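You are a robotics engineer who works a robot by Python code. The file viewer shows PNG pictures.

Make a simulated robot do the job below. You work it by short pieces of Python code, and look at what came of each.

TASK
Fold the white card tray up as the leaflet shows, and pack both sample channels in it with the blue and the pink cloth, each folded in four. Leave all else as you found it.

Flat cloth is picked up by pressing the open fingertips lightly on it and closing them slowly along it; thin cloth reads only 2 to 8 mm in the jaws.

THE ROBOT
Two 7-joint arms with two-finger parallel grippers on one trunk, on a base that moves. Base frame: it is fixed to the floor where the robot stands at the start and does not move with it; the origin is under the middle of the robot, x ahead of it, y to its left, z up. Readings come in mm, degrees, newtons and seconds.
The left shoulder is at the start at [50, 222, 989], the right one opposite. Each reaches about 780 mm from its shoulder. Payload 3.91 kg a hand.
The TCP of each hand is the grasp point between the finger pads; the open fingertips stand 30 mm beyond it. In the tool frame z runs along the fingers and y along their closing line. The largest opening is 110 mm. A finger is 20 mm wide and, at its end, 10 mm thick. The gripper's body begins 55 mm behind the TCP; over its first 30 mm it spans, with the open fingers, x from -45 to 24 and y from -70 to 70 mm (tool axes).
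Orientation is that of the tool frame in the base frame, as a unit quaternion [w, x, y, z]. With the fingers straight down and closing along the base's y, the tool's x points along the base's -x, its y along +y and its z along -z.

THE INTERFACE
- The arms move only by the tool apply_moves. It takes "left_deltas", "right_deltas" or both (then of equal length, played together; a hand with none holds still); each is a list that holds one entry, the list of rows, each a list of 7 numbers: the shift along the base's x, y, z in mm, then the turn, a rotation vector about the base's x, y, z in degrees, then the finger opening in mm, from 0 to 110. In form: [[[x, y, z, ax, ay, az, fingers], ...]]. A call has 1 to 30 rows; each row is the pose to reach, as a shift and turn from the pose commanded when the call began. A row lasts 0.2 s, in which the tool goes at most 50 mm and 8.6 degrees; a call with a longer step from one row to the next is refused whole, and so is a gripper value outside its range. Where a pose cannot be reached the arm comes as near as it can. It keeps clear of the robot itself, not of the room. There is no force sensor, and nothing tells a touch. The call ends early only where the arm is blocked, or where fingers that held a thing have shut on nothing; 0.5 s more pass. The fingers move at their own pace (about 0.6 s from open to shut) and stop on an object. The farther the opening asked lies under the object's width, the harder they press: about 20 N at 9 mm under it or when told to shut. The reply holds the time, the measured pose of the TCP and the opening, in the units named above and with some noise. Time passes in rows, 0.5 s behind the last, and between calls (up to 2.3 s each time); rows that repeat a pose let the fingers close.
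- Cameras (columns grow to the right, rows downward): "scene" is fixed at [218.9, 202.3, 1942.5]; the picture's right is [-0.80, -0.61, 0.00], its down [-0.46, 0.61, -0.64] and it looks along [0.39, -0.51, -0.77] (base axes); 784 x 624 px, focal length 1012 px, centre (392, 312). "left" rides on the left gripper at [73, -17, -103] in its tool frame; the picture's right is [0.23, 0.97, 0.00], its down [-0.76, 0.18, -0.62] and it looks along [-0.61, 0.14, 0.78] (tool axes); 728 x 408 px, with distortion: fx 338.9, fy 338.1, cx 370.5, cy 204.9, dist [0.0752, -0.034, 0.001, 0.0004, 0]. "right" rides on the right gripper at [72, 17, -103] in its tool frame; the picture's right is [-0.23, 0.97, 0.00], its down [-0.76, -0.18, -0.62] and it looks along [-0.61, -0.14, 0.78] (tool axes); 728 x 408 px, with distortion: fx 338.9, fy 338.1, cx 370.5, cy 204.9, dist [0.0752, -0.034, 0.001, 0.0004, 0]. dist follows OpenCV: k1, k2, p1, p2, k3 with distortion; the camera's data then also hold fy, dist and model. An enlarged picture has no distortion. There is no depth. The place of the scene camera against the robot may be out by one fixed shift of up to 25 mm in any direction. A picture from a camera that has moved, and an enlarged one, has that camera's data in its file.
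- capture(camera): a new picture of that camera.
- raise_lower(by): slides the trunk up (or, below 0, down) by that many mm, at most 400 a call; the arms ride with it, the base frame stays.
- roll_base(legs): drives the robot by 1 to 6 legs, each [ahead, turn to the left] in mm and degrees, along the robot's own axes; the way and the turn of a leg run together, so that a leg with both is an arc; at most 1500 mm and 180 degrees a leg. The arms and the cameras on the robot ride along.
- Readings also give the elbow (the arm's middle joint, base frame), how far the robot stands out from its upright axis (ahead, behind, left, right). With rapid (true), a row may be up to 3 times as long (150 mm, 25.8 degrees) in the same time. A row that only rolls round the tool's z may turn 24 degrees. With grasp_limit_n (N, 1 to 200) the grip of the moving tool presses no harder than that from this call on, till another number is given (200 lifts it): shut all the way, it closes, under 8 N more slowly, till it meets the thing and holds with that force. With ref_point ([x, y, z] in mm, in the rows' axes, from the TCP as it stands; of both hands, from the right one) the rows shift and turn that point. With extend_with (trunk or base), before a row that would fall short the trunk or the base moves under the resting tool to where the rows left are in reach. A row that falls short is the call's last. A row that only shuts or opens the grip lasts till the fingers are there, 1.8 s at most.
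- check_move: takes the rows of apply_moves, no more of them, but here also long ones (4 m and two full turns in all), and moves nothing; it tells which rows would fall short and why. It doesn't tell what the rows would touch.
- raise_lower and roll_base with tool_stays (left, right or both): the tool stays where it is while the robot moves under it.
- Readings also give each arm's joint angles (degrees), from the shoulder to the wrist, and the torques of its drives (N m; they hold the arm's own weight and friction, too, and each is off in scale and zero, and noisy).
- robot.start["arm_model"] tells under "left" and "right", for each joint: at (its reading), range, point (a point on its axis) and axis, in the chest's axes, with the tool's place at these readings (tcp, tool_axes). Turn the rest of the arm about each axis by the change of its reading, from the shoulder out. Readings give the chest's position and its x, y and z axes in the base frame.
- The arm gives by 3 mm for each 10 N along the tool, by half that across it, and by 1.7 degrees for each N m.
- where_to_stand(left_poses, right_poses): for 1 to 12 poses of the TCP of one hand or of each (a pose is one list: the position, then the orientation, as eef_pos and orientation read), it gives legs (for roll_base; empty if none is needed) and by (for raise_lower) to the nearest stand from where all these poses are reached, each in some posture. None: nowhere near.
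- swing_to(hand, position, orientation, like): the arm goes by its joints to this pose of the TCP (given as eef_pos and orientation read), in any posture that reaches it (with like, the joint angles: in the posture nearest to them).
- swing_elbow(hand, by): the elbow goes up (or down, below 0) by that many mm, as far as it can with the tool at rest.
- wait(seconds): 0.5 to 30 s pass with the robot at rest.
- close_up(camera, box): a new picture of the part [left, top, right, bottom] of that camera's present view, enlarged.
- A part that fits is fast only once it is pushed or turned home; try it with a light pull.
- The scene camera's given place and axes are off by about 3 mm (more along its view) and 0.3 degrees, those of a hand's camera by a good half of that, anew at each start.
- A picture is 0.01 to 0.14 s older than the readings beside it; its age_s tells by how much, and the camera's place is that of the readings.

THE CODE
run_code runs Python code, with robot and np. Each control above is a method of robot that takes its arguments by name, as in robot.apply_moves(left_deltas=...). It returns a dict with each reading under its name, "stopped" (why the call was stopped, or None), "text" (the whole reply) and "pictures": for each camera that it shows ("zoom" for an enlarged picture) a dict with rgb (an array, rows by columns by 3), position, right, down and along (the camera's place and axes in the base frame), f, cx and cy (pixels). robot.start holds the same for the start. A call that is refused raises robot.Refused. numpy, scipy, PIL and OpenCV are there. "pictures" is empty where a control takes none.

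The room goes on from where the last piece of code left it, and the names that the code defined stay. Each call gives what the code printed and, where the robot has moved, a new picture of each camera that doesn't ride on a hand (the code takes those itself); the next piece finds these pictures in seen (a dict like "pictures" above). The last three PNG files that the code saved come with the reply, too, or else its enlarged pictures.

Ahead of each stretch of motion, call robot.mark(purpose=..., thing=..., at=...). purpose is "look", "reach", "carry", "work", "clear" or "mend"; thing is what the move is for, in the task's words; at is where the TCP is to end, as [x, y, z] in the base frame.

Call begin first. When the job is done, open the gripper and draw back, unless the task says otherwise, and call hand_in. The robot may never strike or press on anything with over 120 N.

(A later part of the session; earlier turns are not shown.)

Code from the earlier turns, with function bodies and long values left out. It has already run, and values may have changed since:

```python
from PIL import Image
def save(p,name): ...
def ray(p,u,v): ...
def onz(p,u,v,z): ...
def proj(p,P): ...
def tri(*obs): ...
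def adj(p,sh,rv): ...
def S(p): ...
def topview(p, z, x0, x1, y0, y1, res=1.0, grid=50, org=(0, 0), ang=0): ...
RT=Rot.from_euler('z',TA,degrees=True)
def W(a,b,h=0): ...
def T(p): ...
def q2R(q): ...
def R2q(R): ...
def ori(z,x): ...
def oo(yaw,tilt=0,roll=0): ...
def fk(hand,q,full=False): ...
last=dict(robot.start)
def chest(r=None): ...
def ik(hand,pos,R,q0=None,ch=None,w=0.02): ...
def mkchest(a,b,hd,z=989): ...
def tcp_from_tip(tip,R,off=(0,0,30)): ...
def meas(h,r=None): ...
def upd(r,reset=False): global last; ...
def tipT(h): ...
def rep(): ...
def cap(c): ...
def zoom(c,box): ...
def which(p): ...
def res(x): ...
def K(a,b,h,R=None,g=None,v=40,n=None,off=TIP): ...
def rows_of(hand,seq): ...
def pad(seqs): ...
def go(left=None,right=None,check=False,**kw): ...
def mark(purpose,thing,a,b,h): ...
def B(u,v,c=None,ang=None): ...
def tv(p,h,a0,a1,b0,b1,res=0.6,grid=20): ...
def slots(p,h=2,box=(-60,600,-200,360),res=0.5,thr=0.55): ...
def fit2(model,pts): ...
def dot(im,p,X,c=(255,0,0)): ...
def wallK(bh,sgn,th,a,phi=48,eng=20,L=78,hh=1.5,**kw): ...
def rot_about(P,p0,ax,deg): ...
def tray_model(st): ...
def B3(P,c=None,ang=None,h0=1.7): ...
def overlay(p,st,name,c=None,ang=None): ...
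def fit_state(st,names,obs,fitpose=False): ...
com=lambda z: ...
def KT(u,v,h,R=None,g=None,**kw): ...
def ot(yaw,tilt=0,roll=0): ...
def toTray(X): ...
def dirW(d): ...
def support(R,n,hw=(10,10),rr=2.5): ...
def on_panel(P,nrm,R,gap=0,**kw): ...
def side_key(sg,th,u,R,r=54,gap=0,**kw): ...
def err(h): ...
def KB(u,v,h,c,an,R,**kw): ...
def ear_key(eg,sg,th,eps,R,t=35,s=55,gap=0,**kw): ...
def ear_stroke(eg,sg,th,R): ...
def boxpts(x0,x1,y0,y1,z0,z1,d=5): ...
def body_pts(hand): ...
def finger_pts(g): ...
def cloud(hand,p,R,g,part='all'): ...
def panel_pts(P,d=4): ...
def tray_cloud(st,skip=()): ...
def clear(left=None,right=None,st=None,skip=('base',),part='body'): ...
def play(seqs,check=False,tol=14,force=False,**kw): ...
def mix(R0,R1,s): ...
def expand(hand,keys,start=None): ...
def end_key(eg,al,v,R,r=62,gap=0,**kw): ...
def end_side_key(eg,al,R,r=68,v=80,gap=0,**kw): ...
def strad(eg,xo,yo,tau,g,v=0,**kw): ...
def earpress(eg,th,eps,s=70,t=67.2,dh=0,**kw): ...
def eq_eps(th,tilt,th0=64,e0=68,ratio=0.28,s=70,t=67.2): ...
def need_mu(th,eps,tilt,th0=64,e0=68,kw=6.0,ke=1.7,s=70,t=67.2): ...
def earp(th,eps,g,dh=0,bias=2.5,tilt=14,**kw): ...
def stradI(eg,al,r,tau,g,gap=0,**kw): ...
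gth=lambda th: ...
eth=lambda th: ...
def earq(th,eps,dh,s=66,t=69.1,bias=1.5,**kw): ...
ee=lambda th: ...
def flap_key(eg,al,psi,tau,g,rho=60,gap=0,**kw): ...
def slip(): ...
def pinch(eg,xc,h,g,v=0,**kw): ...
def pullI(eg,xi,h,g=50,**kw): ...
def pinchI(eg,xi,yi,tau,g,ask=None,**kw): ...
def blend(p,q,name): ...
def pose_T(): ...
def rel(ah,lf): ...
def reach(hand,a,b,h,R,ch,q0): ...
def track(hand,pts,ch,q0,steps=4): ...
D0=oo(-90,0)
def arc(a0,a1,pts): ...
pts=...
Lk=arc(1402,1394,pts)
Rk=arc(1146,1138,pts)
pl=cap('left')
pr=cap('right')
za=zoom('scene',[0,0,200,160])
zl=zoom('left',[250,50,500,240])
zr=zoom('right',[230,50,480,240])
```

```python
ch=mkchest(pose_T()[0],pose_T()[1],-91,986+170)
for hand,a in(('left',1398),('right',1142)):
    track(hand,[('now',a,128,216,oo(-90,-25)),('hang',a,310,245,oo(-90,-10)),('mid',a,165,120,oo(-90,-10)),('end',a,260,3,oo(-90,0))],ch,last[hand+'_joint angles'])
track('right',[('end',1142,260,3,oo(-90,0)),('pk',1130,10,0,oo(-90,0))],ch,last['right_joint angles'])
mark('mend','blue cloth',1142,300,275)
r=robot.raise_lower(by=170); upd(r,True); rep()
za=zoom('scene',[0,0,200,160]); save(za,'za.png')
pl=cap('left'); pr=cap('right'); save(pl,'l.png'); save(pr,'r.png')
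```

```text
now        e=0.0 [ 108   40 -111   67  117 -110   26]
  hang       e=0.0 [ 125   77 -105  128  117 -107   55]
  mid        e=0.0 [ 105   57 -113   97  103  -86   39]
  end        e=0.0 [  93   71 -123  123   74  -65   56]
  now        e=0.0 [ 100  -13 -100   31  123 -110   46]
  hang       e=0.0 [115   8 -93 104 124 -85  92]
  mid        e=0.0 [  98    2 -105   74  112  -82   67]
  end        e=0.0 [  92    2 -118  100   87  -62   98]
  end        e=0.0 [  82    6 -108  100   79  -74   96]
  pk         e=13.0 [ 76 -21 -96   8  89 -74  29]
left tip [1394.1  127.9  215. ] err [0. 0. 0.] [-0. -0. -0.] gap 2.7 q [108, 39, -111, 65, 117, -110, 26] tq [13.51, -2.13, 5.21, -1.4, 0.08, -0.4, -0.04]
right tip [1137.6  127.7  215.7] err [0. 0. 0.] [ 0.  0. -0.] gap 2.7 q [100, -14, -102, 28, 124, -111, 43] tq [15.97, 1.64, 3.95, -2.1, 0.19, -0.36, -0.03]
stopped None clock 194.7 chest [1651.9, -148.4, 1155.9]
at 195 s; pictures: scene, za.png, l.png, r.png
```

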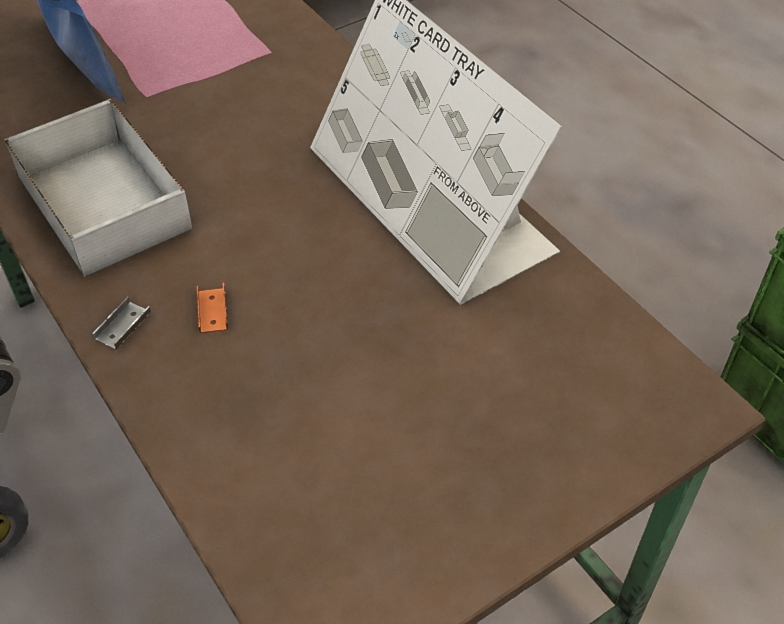

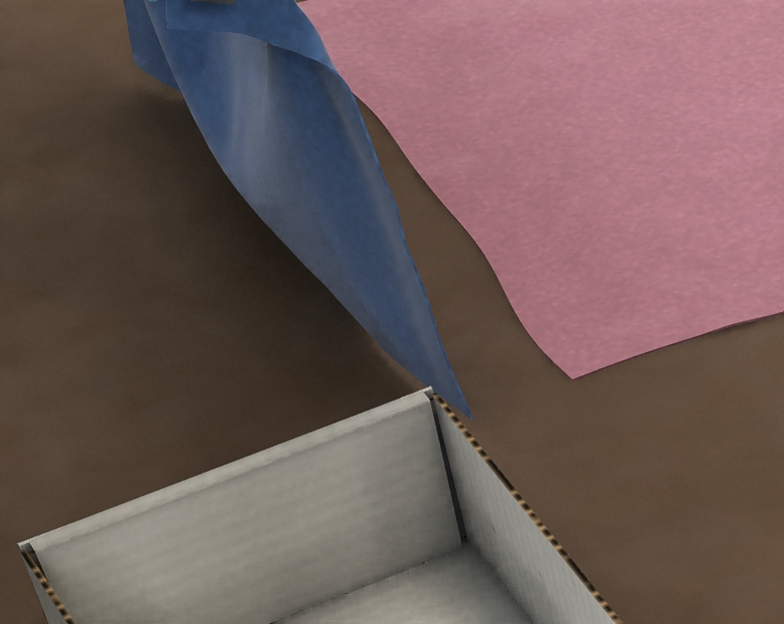

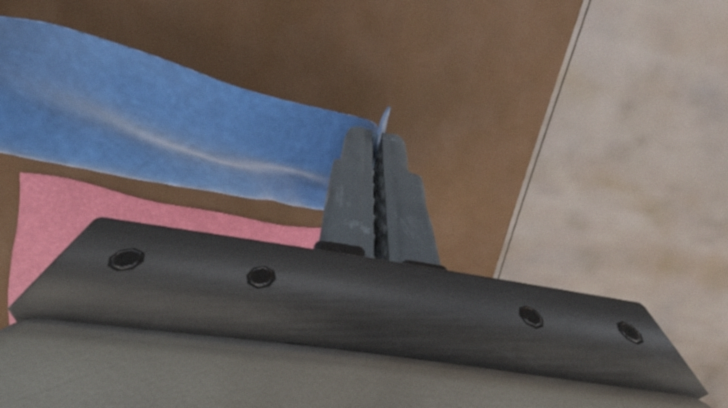

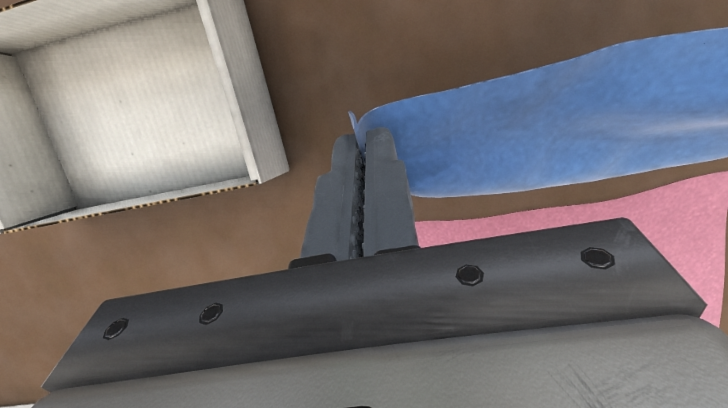

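```python
Lk=[K(1395,160,238,oo(-90,-20),n=1),K(1398,300,240,oo(-90,-5),v=30)]
Rk=[K(1139,160,238,oo(-90,-20),n=1),K(1142,300,240,oo(-90,-5),v=30)]
mark('work','blue cloth',1142,300,270)
go(left=Lk,right=Rk); rep()
za=zoom('scene',[0,0,200,160]); save(za,'za.png')
pl=cap('left'); pr=cap('right'); save(pl,'l.png'); save(pr,'r.png')
```

```text
left tip [1397.5  300.   240.4] err [-0.6  0.1  0.4] [-0.3 -0.1 -0.2] gap 2.7 q [125, 78, -105, 129, 112, -104, 54] tq [5.23, -4.75, 4.91, -1.47, 0.01, -0.13, -0.07]
right tip [1142.   299.7  241.2] err [-0.2 -0.3  1.2] [-0.1 -0.3 -0.5] gap 2.7 q [117, 8, -95, 105, 121, -82, 93] tq [10.06, 2.59, 6.24, -2.8, 0.04, -0.02, -0.04]
stopped None clock 196.8 chest [1651.6, -148.5, 1156.7]
at 197 s; pictures: scene, za.png, l.png, r.png
```

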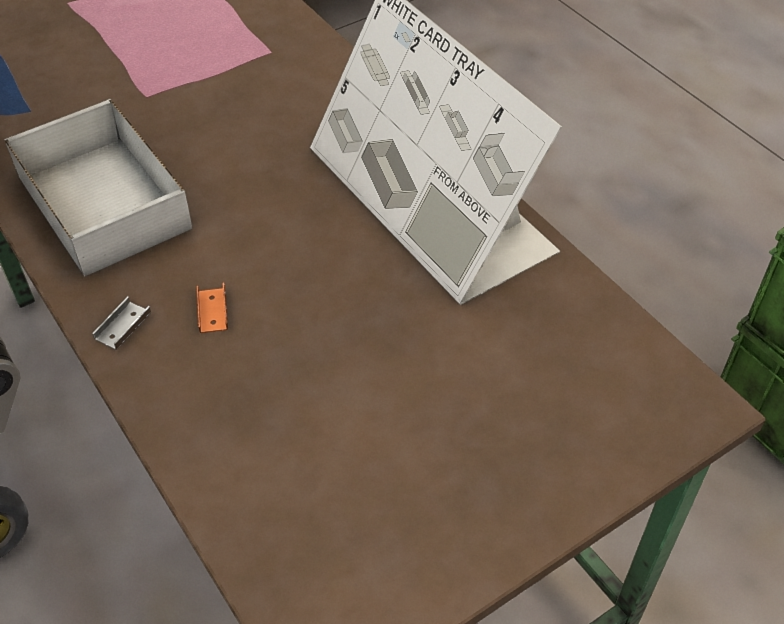

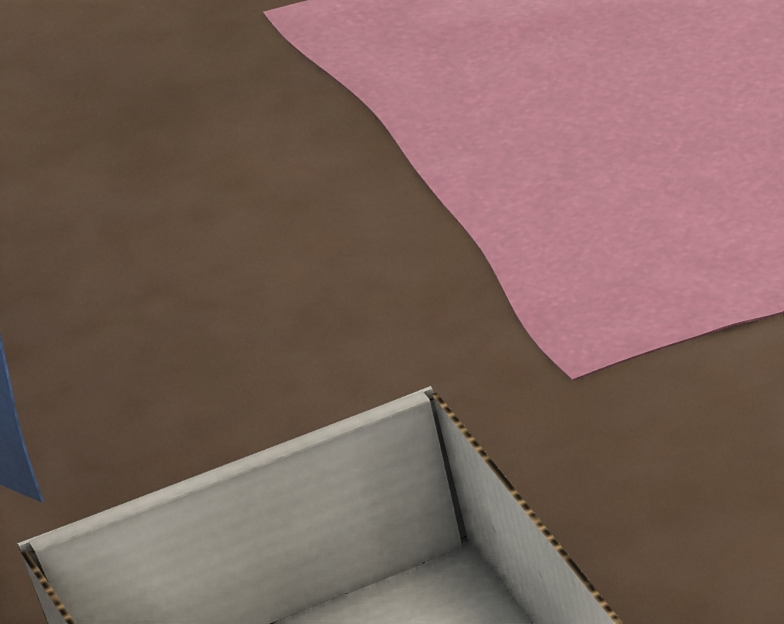

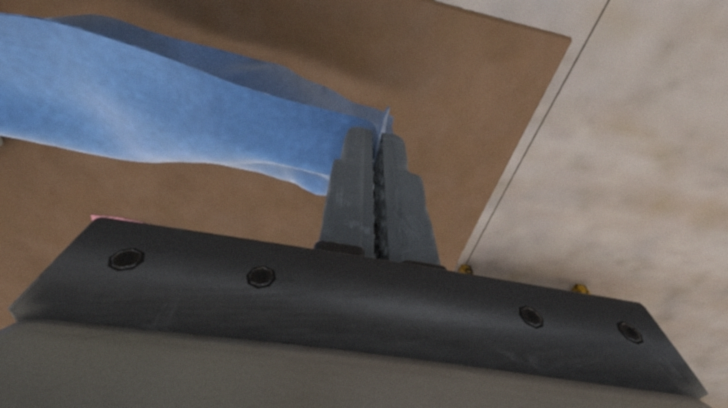

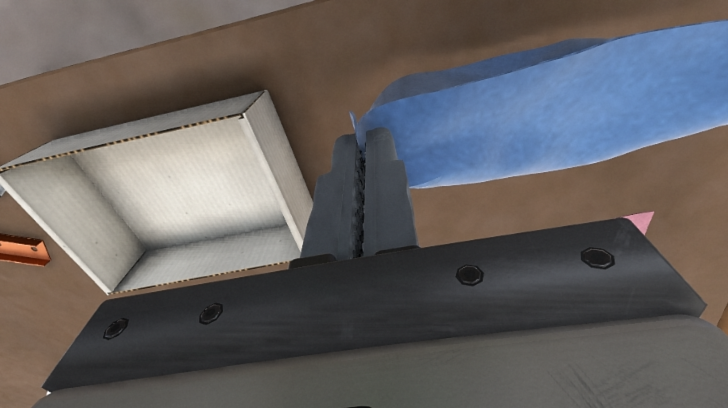

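```python
o,d=ray(S(za),42,503); oT=T(o); dT=RT.inv().apply(d)
for a in(1095,1105,1120): print((oT+dT*(a-oT[0])/dT[0]).round(0))
pts=[(0,280,226,-5),(0,256,210,-5),(0,232,193,-6),(0,210,174,-7),(0,190,154,-8),(0,172,134,-10)]
go(left=arc(1398,1398,pts),right=arc(1142,1142,pts)); rep()
za=zoom('scene',[0,0,200,160]); save(za,'za.png')
pl=cap('left'); pr=cap('right'); save(pl,'l.png'); save(pr,'r.png')
```

```text
[1095.  264.   44.]
[1105.  262.   36.]
[1120.  260.   25.]
left tip [1397.9  171.6  134.5] err [-0.1 -0.2  0.6] [-0.2  0.  -0.1] gap 2.7 q [107, 57, -114, 98, 104, -87, 39] tq [10.02, -1.59, 6.12, -0.44, -0.12, -0.03, -0.07]
right tip [1142.2  172.4  134.3] err [0.1 0.5 0.4] [-0.3 -0.2 -0.4] gap 2.7 q [100, 2, -105, 75, 113, -82, 68] tq [13.79, 2.41, 5.94, -1.33, -0.06, 0.08, 0.05]
stopped None clock 201.1 chest [1651.9, -148.0, 1157.2]
at 201 s; pictures: scene, za.png, l.png, r.png
```

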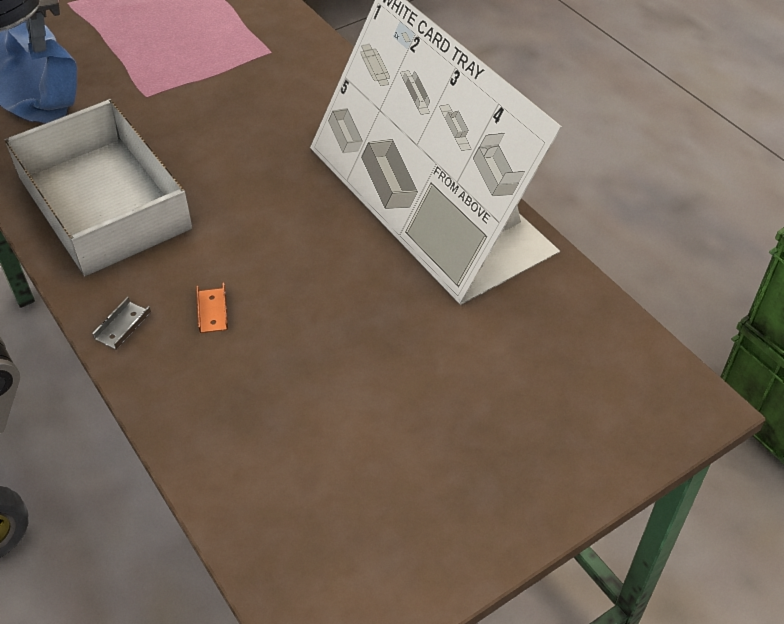

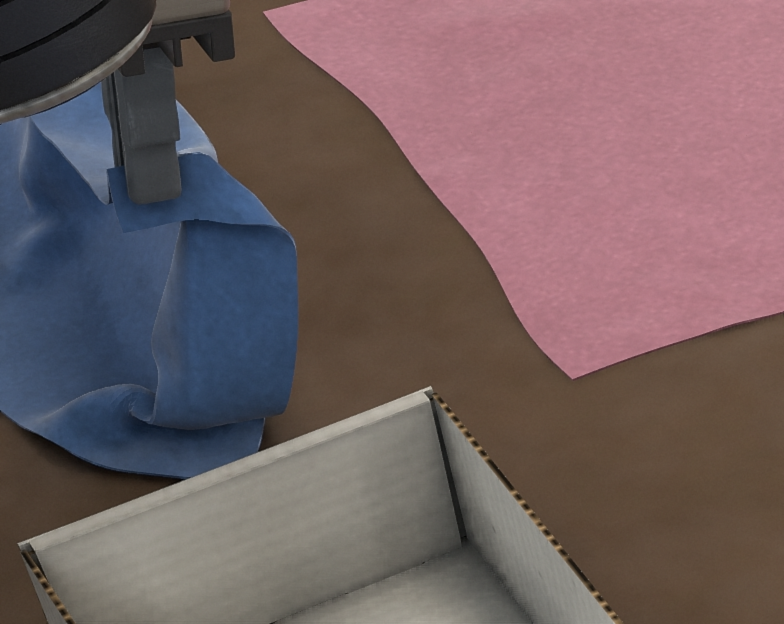

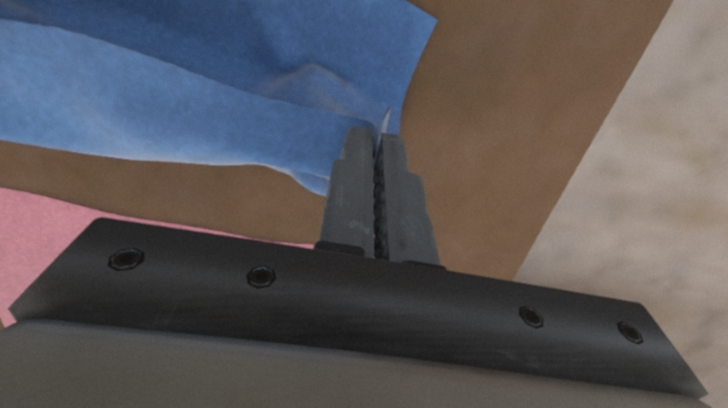

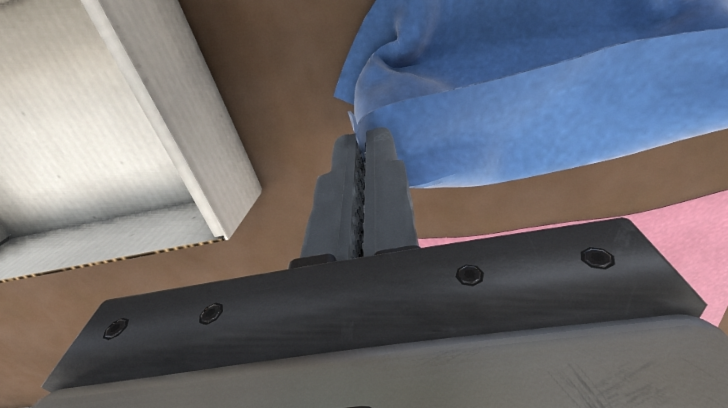

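```python
Image.fromarray(np.hstack([tv(pl,2,1050,1500,60,320,0.6,20),tv(pr,2,1050,1500,60,320,0.6,20),tv(S(za),2,1050,1500,60,320,0.6,20)])).save('t.png')
zr=zoom('right',[290,0,530,190]); save(zr,'zr.png')
```

```text
at 202 s; pictures: t.png, zr.png
```

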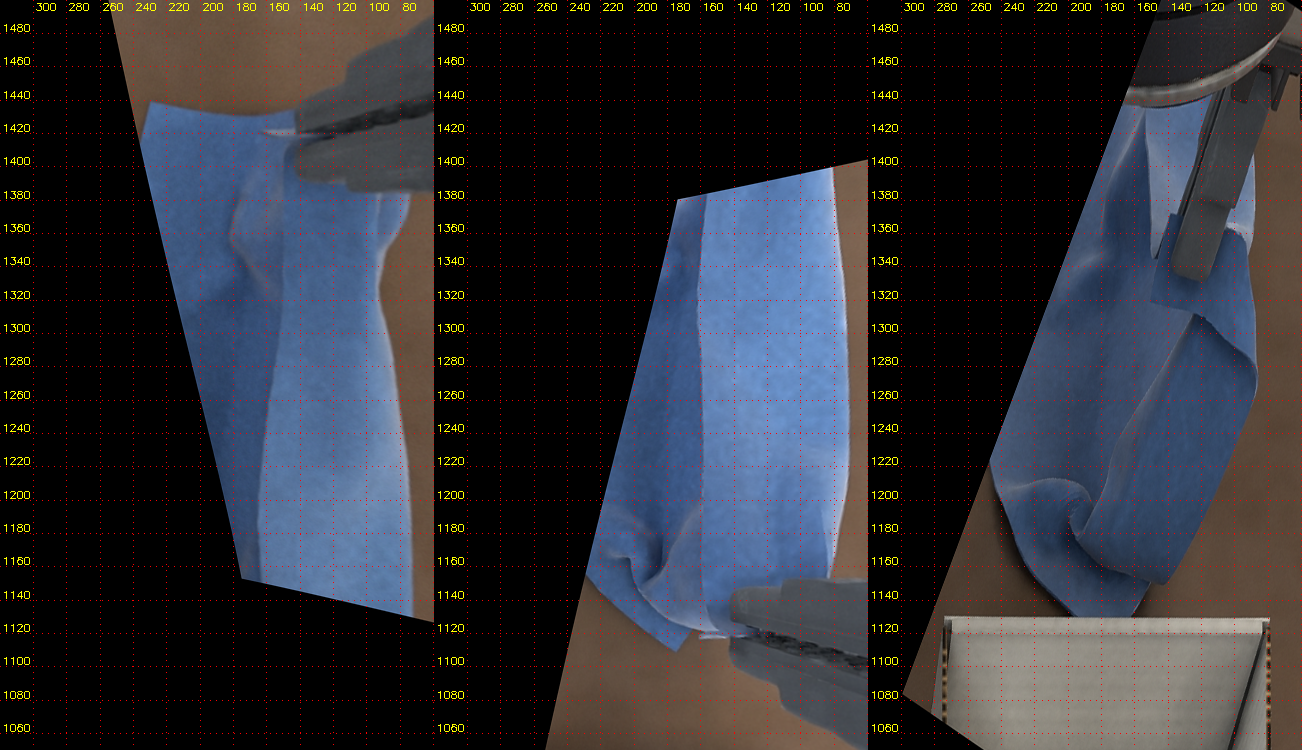

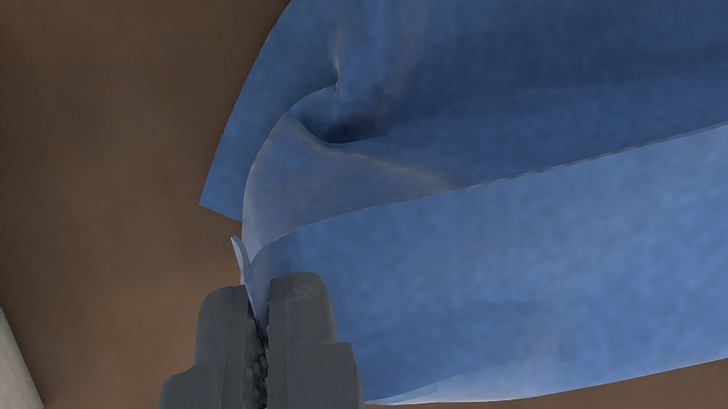

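```python
pts=[(0,160,152,-10),(0,143,166,-10),(0,124,168,-10),(0,106,158,-10),(0,92,144,-10)]
mark('mend','blue cloth',1142,92,174)
go(left=arc(1399,1399,pts),right=arc(1141,1141,pts)); rep()
za=zoom('scene',[0,0,200,160]); save(za,'za.png')
pl=cap('left'); pr=cap('right'); 
Image.fromarray(np.vstack([pl['rgb'],pr['rgb']])).save('lr.png')
Image.fromarray(np.hstack([tv(pl,2,1050,1500,0,260,0.6,20),tv(pr,2,1050,1500,0,260,0.6,20),tv(S(za),2,1050,1500,0,260,0.6,20)])).save('t.png')
```

```text
left tip [1398.5   92.4  144.5] err [-0.5  0.5  0.6] [-0.2  0.1 -0.1] gap 2.7 q [104, 44, -113, 74, 108, -89, 27] tq [12.9, -0.85, 5.94, -0.73, -0.17, -0.06, 0.03]
right tip [1141.    91.9  145.4] err [-0.2  0.1  1.5] [-0.3 -0.2 -0.4] gap 2.7 q [97, -8, -106, 44, 114, -90, 49] tq [16.05, 2.28, 4.65, -1.61, -0.1, 0.02, 0.05]
stopped None clock 203.0 chest [1651.8, -148.2, 1156.5]
at 203 s; pictures: scene, za.png, lr.png, t.png
```

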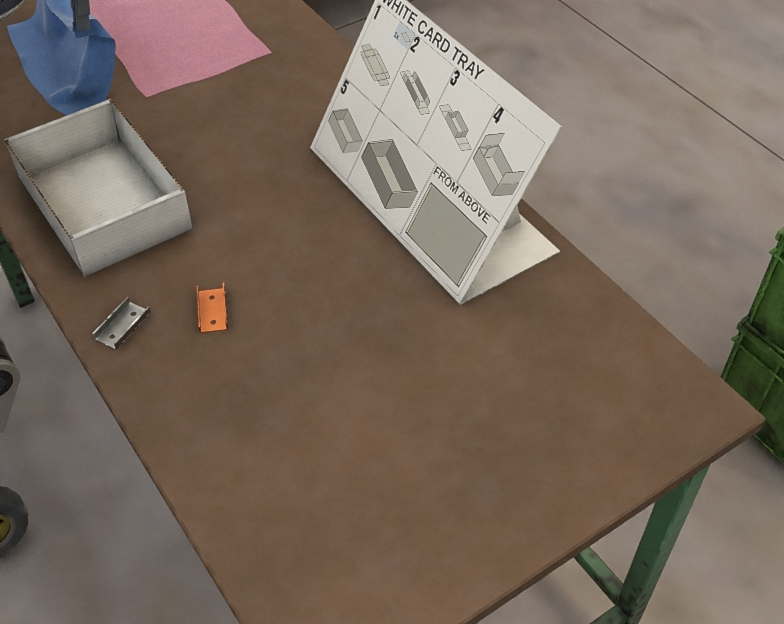

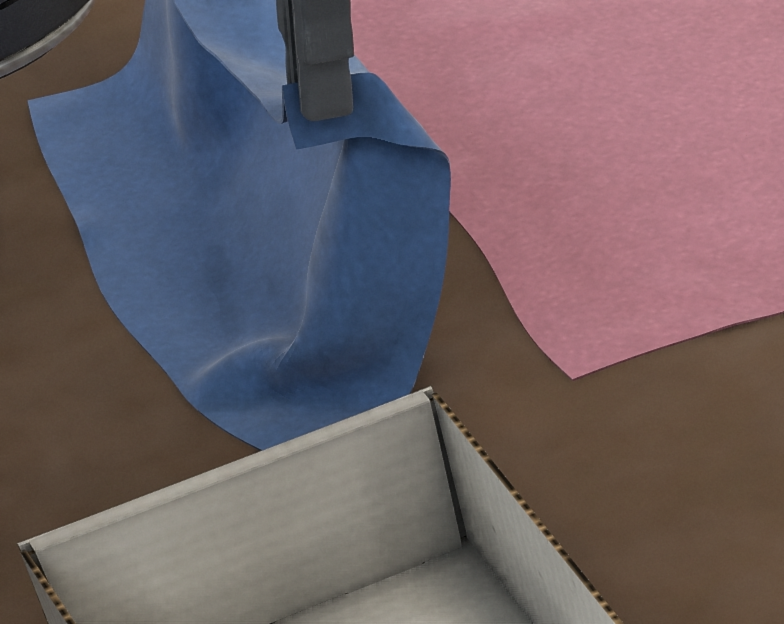

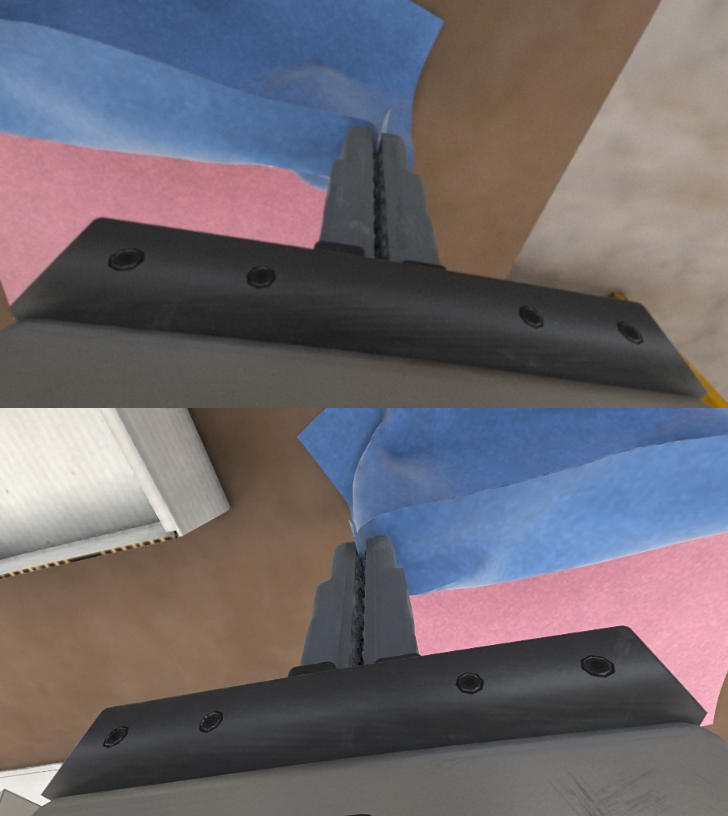

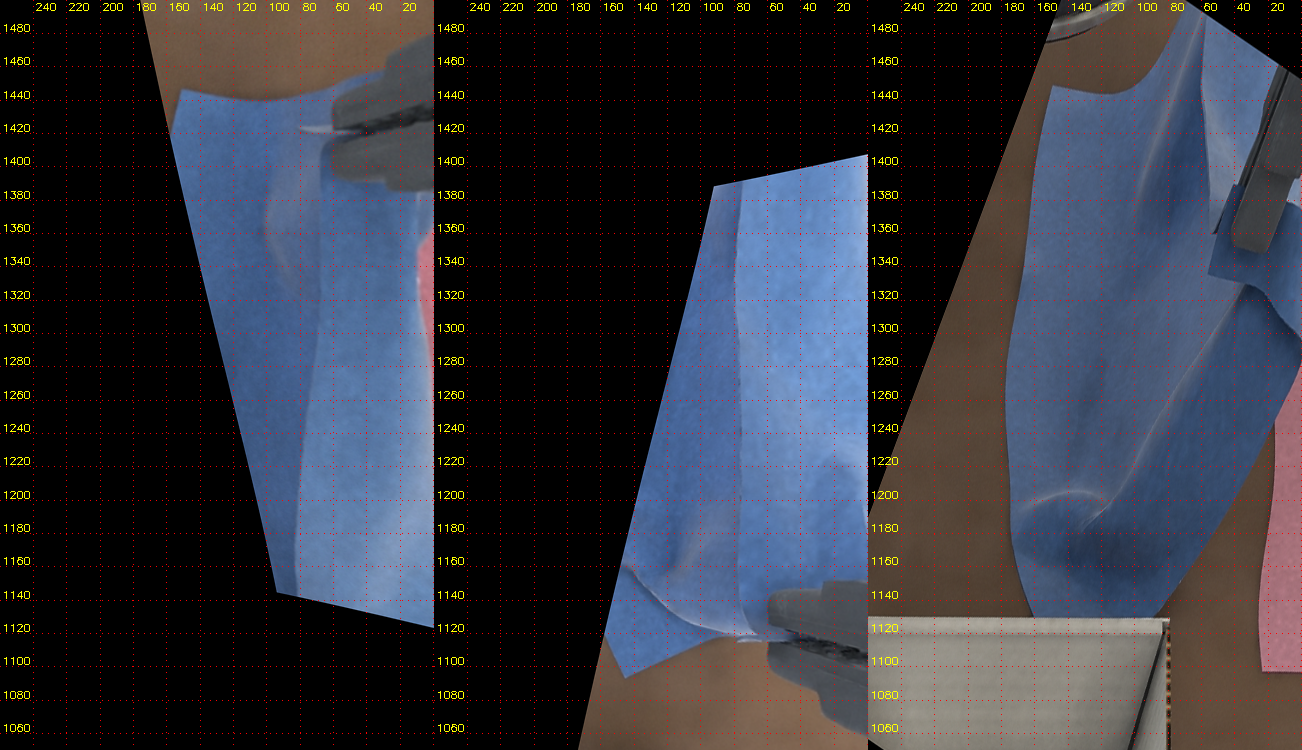

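```python
pts=[(0,78,122,-10),(0,72,100,-10),(0,82,80,-8),(0,100,60,-6),(0,120,40,-3),(0,138,24,0)]
mark('work','blue cloth',1141,150,33)
go(left=arc(1399,1399,pts),right=arc(1141,1141,pts)); rep()
def look(a0=1050,a1=1500,b0=0,b1=260,h=2,res=0.6,box=[0,0,200,160]):
    global pl,pr,za
    za=zoom('scene',box); save(za,'za.png')
    pl=cap('left'); pr=cap('right')
    Image.fromarray(np.vstack([pl['rgb'],pr['rgb']])).save('lr.png')
    Image.fromarray(np.hstack([tv(q,h,a0,a1,b0,b1,res,20) for q in(pl,pr,S(za))])).save('t.png')
look()
```

```text
left tip [1398.5  138.1   24.6] err [-0.4  0.2  0.6] [-0.3  0.1 -0.1] gap 2.7 q [95, 54, -118, 95, 90, -65, 41] tq [10.81, -1.01, 6.07, -0.14, -0.05, -0.06, -0.07]
right tip [1141.   137.8   25.4] err [-0.  -0.2  1.4] [ 0.  -0.2 -0.4] gap 2.7 q [91, -1, -115, 72, 100, -66, 69] tq [13.6, 0.75, 6.0, -1.36, -0.01, -0.03, -0.05]
stopped None clock 204.8 chest [1651.9, -148.4, 1157.3]
at 205 s; pictures: scene, za.png, lr.png, t.png
```

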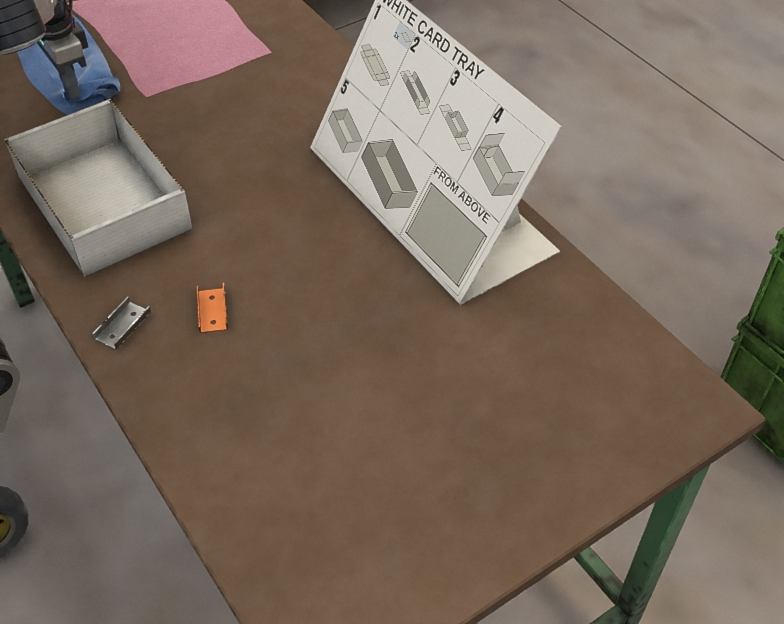

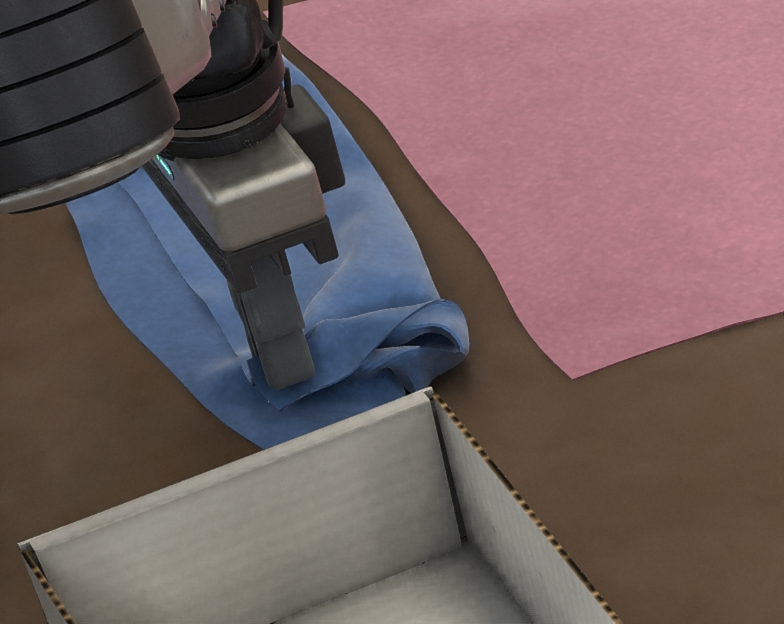

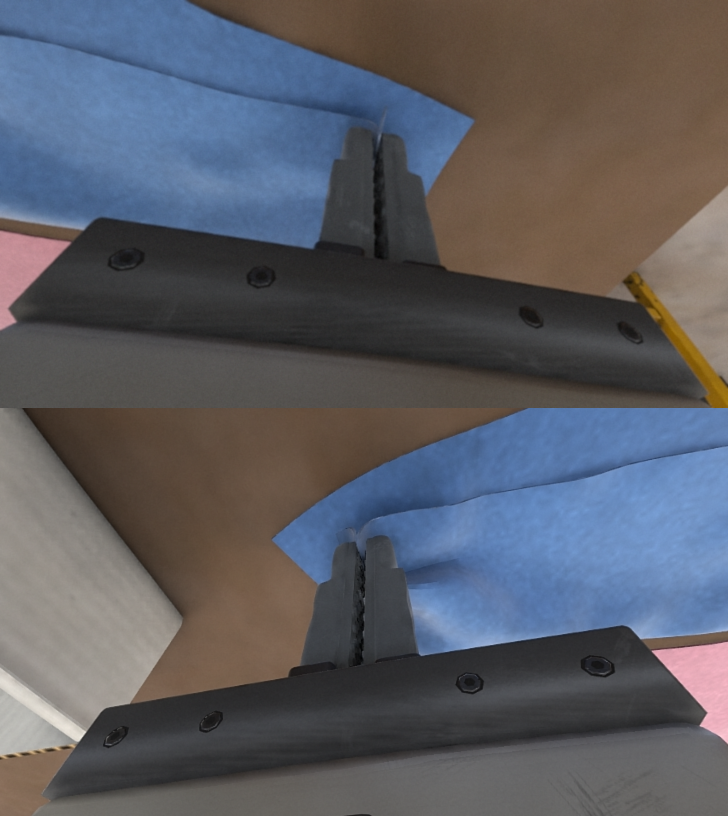

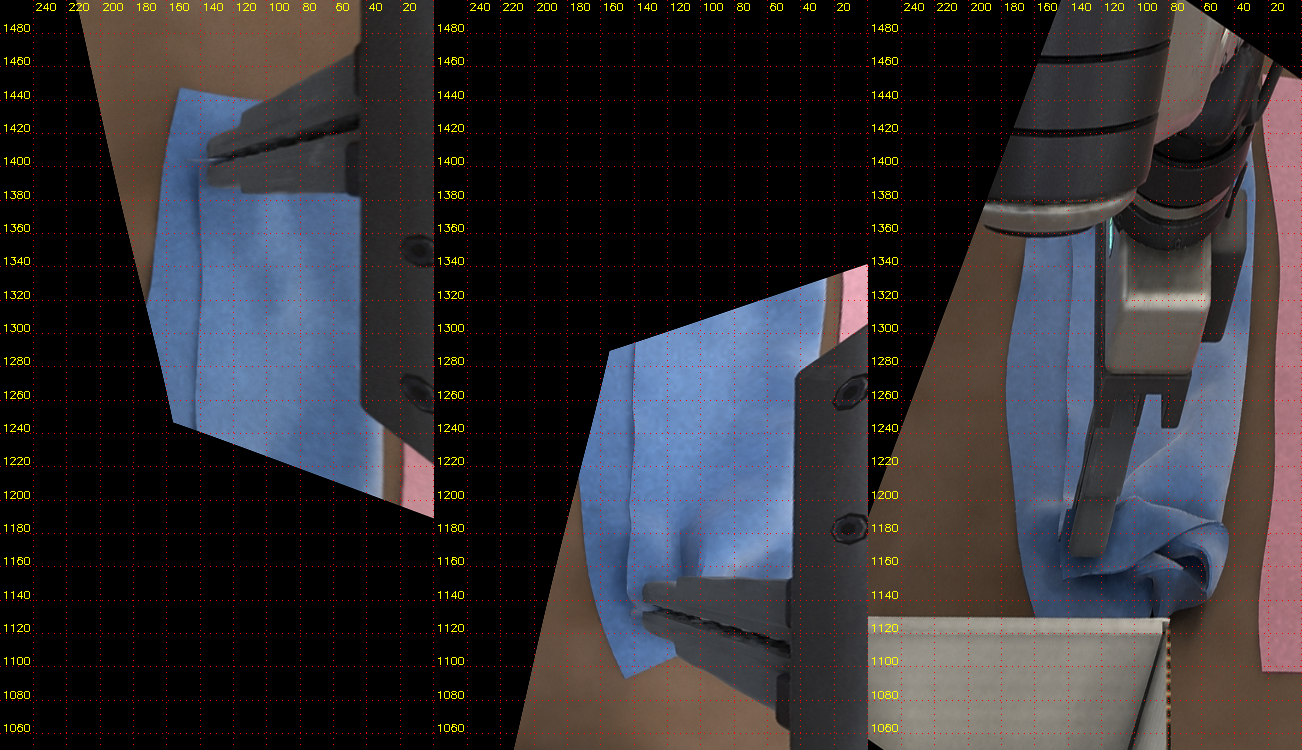

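```python
Lk=[K(1398,149,15,D0,n=1),K(1396,155,7,n=1),K(1395,156,2.5,n=1),K(1414,156,2.5,g=42,n=6),1,K(1418,156,20,n=1),K(1420,160,70,g=40,n=2)]
Rk=[K(1142,149,15,D0,n=1),K(1143,155,7,n=1),K(1144,156,2.5,n=1),K(1125,156,2.5,g=42,n=6),1,K(1121,156,20,n=1),K(1121,160,70,g=40,n=2)]
go(left=Lk[:5],right=Rk[:5]); rep()
look()
Image.fromarray(np.vstack([pl['rgb'],pr['rgb']])).save('lr.png')
```

```text
left tip [1413.2  156.1    3.5] err [-0.7  0.2  1. ] [-0.3  0.1 -0. ] gap 42.2 q [93, 58, -120, 98, 88, -62, 41] tq [10.22, -0.78, 5.5, 0.35, -0.15, -0.02, -0.04]
right tip [1125.4  156.4    3.6] err [0.3 0.4 1.1] [ 0.1 -0.3 -0.4] gap 42.2 q [91, 2, -118, 78, 98, -62, 73] tq [14.28, 0.57, 5.77, -0.7, -0.17, 0.07, 0.02]
stopped None clock 207.7 chest [1651.8, -148.3, 1157.7]
at 208 s; pictures: scene, za.png, t.png, lr.png
```

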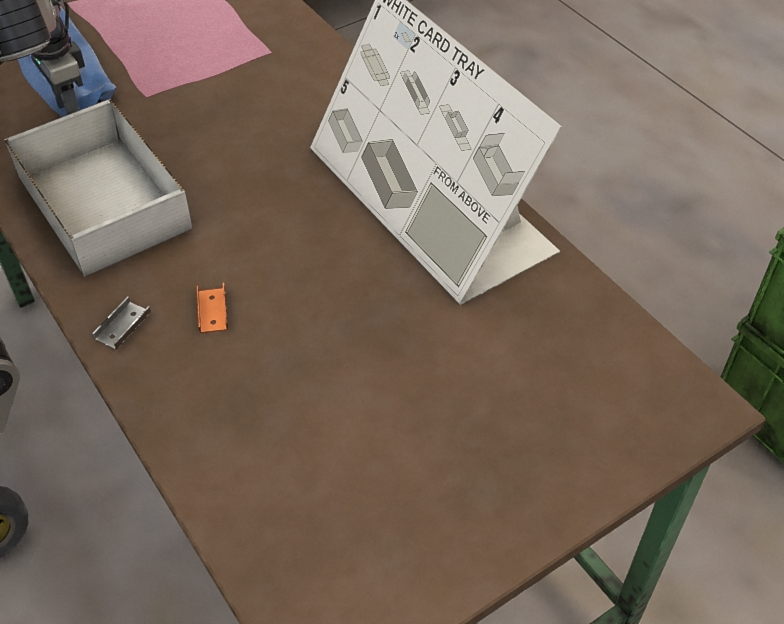

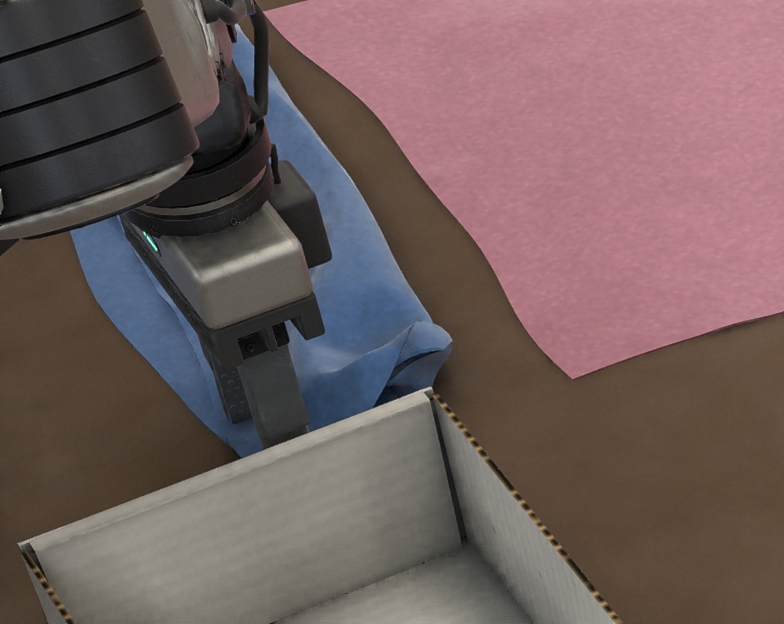

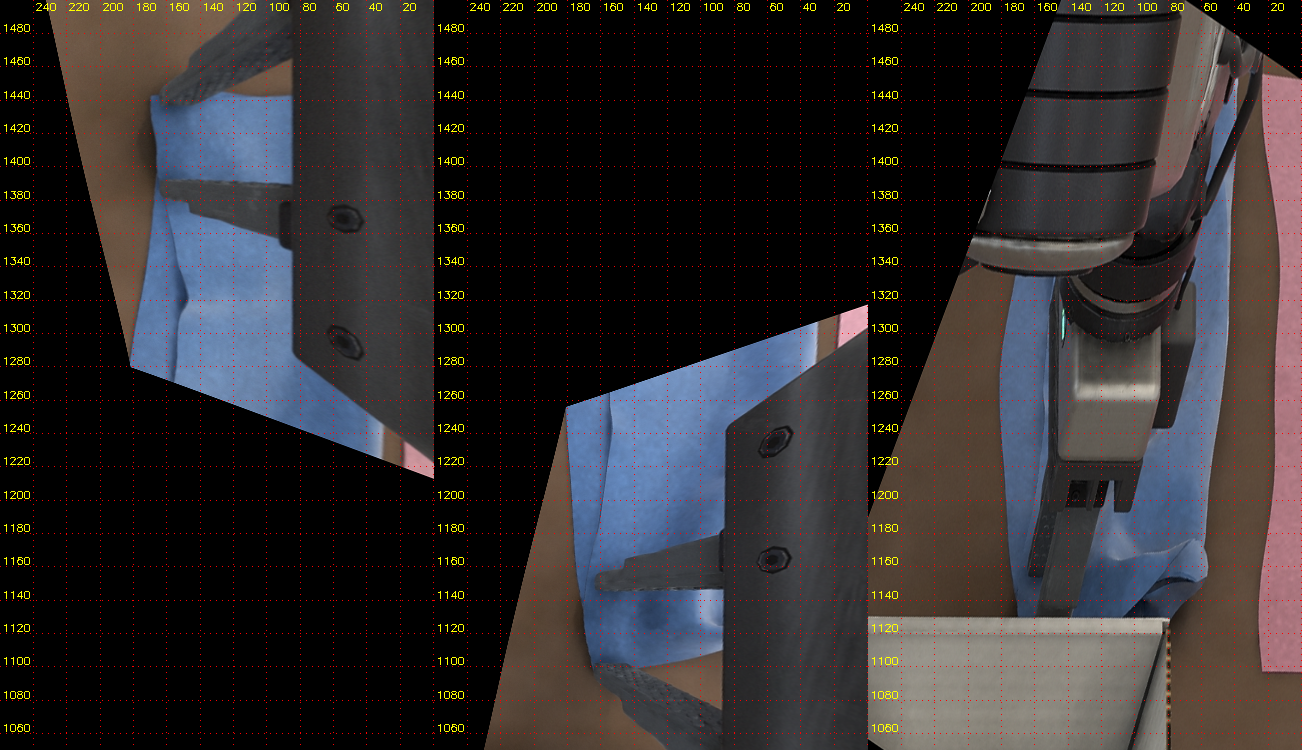

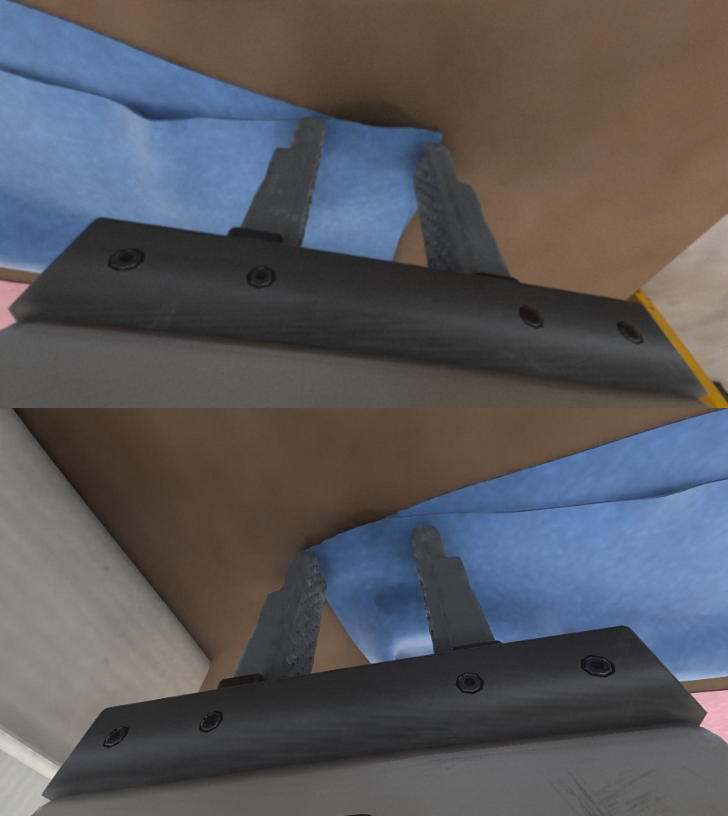

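```python
mark('clear','blue cloth',1130,170,140)
go(left=[K(1416,156,20,n=1),K(1415,170,110,g=40,n=3)],right=[K(1123,156,20,n=1),K(1130,170,110,g=40,n=3)]); rep()
look(res=0.55,b0=-10,b1=220)
```

```text
left tip [1415.1  170.5  111.7] err [0.2 0.7 1.7] [-0.3  0.1 -0. ] gap 39.1 q [107, 65, -116, 107, 94, -77, 41] tq [8.63, -2.81, 6.01, -0.45, -0.13, 0.1, -0.08]
right tip [1130.4  170.3  111.1] err [0.3 0.2 1.1] [ 0.1 -0.3 -0.4] gap 39.1 q [103, 5, -111, 87, 105, -71, 76] tq [12.95, 1.46, 6.18, -1.95, -0.16, 0.1, -0.04]
stopped None clock 209.1 chest [1651.8, -148.3, 1158.9]
at 209 s; pictures: scene, za.png, lr.png, t.png
```

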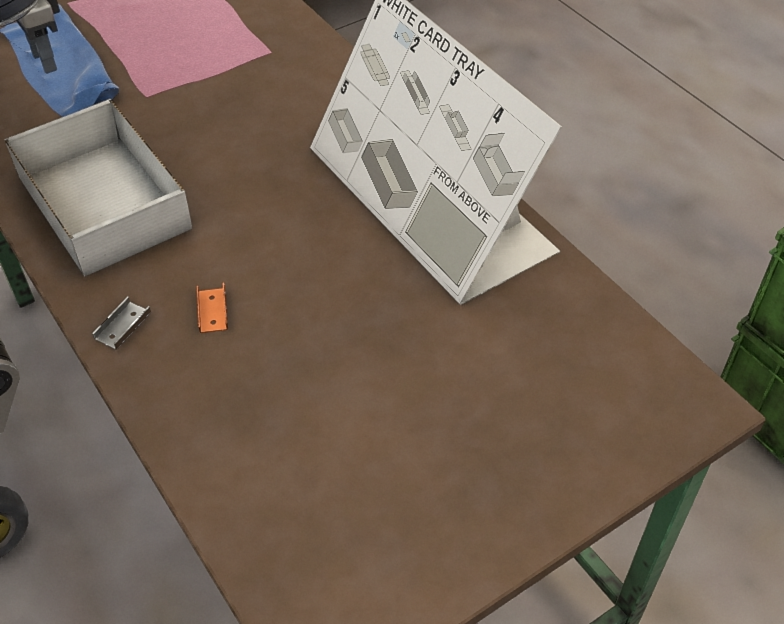

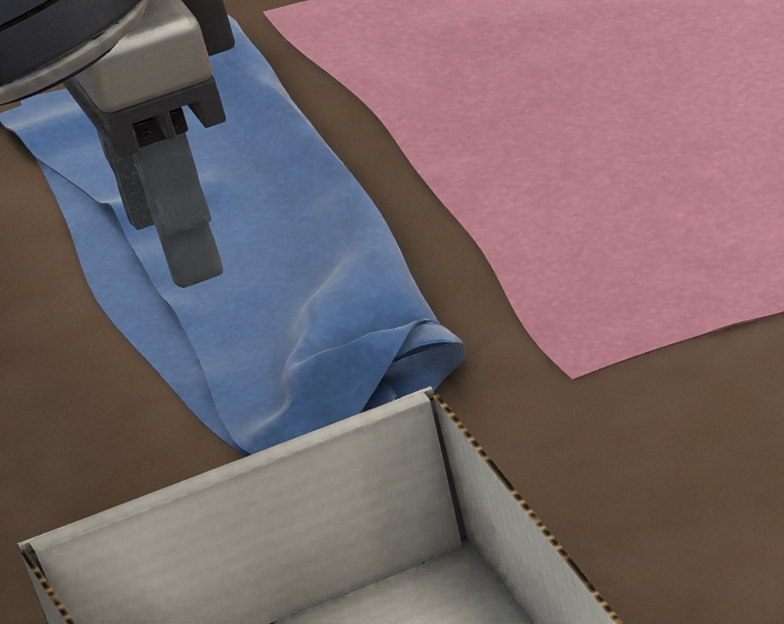

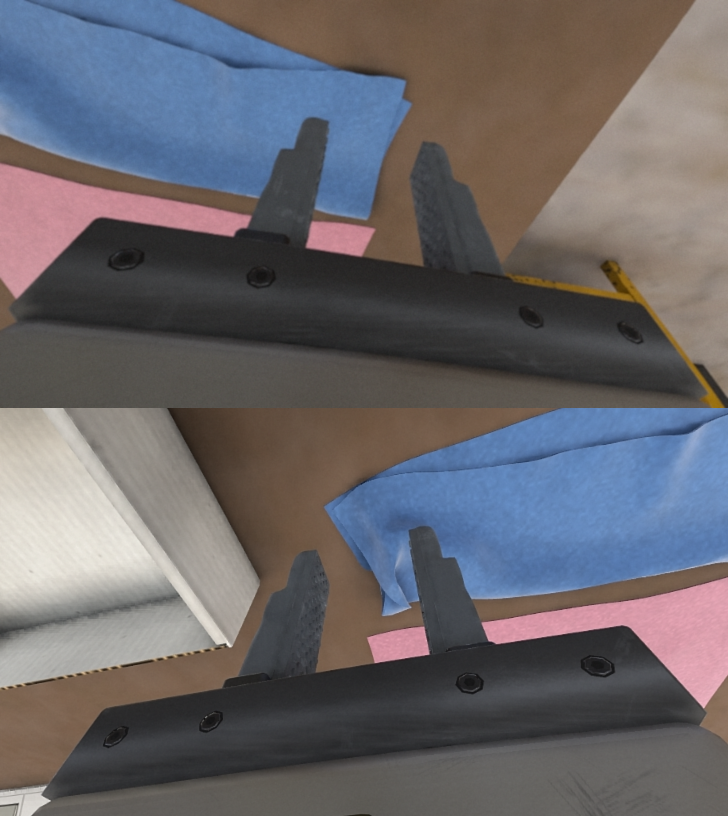

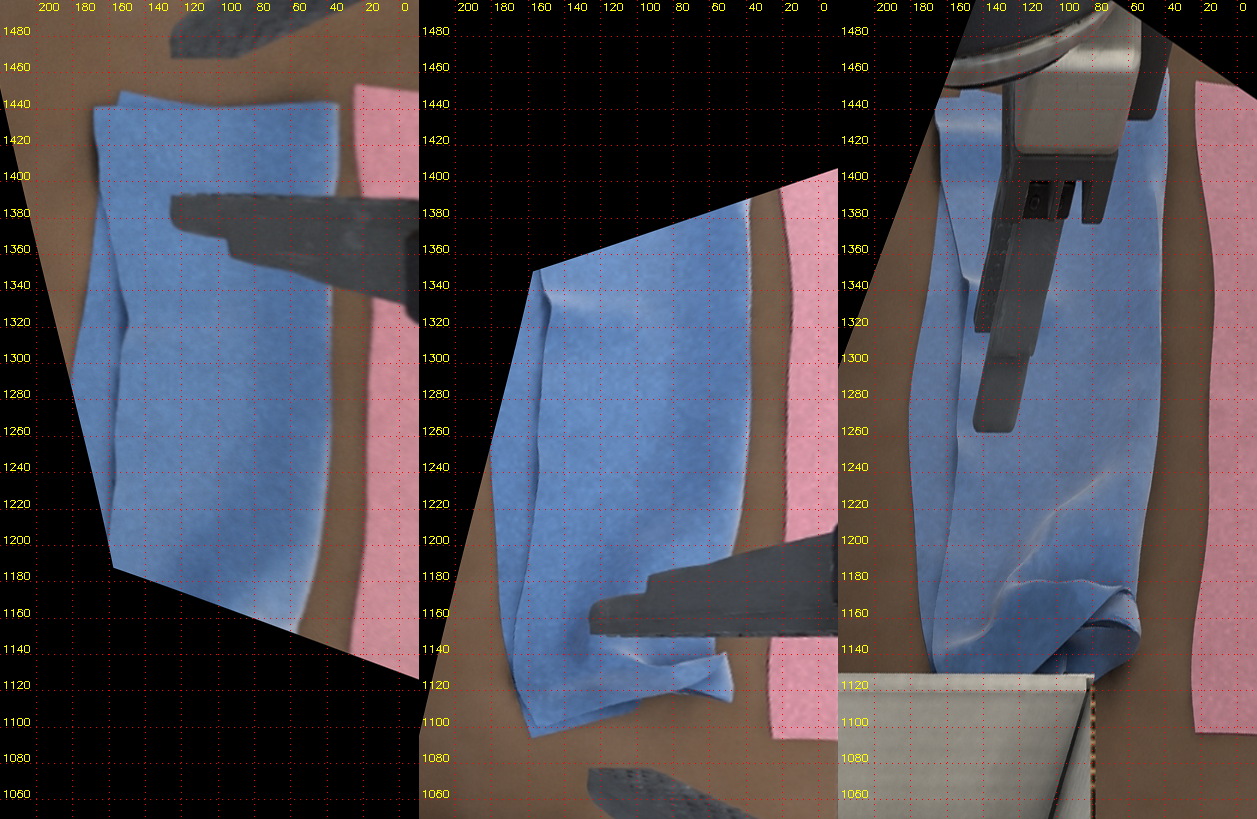

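```python
z1=zoom('right',[310,50,470,220]); save(z1,'z1.png')
z2=zoom('scene',[45,55,135,125]); save(z2,'z2.png')
z3=zoom('left',[230,40,450,230]); save(z3,'z3.png')
```

```text
at 209 s; pictures: z1.png, z2.png, z3.png
```

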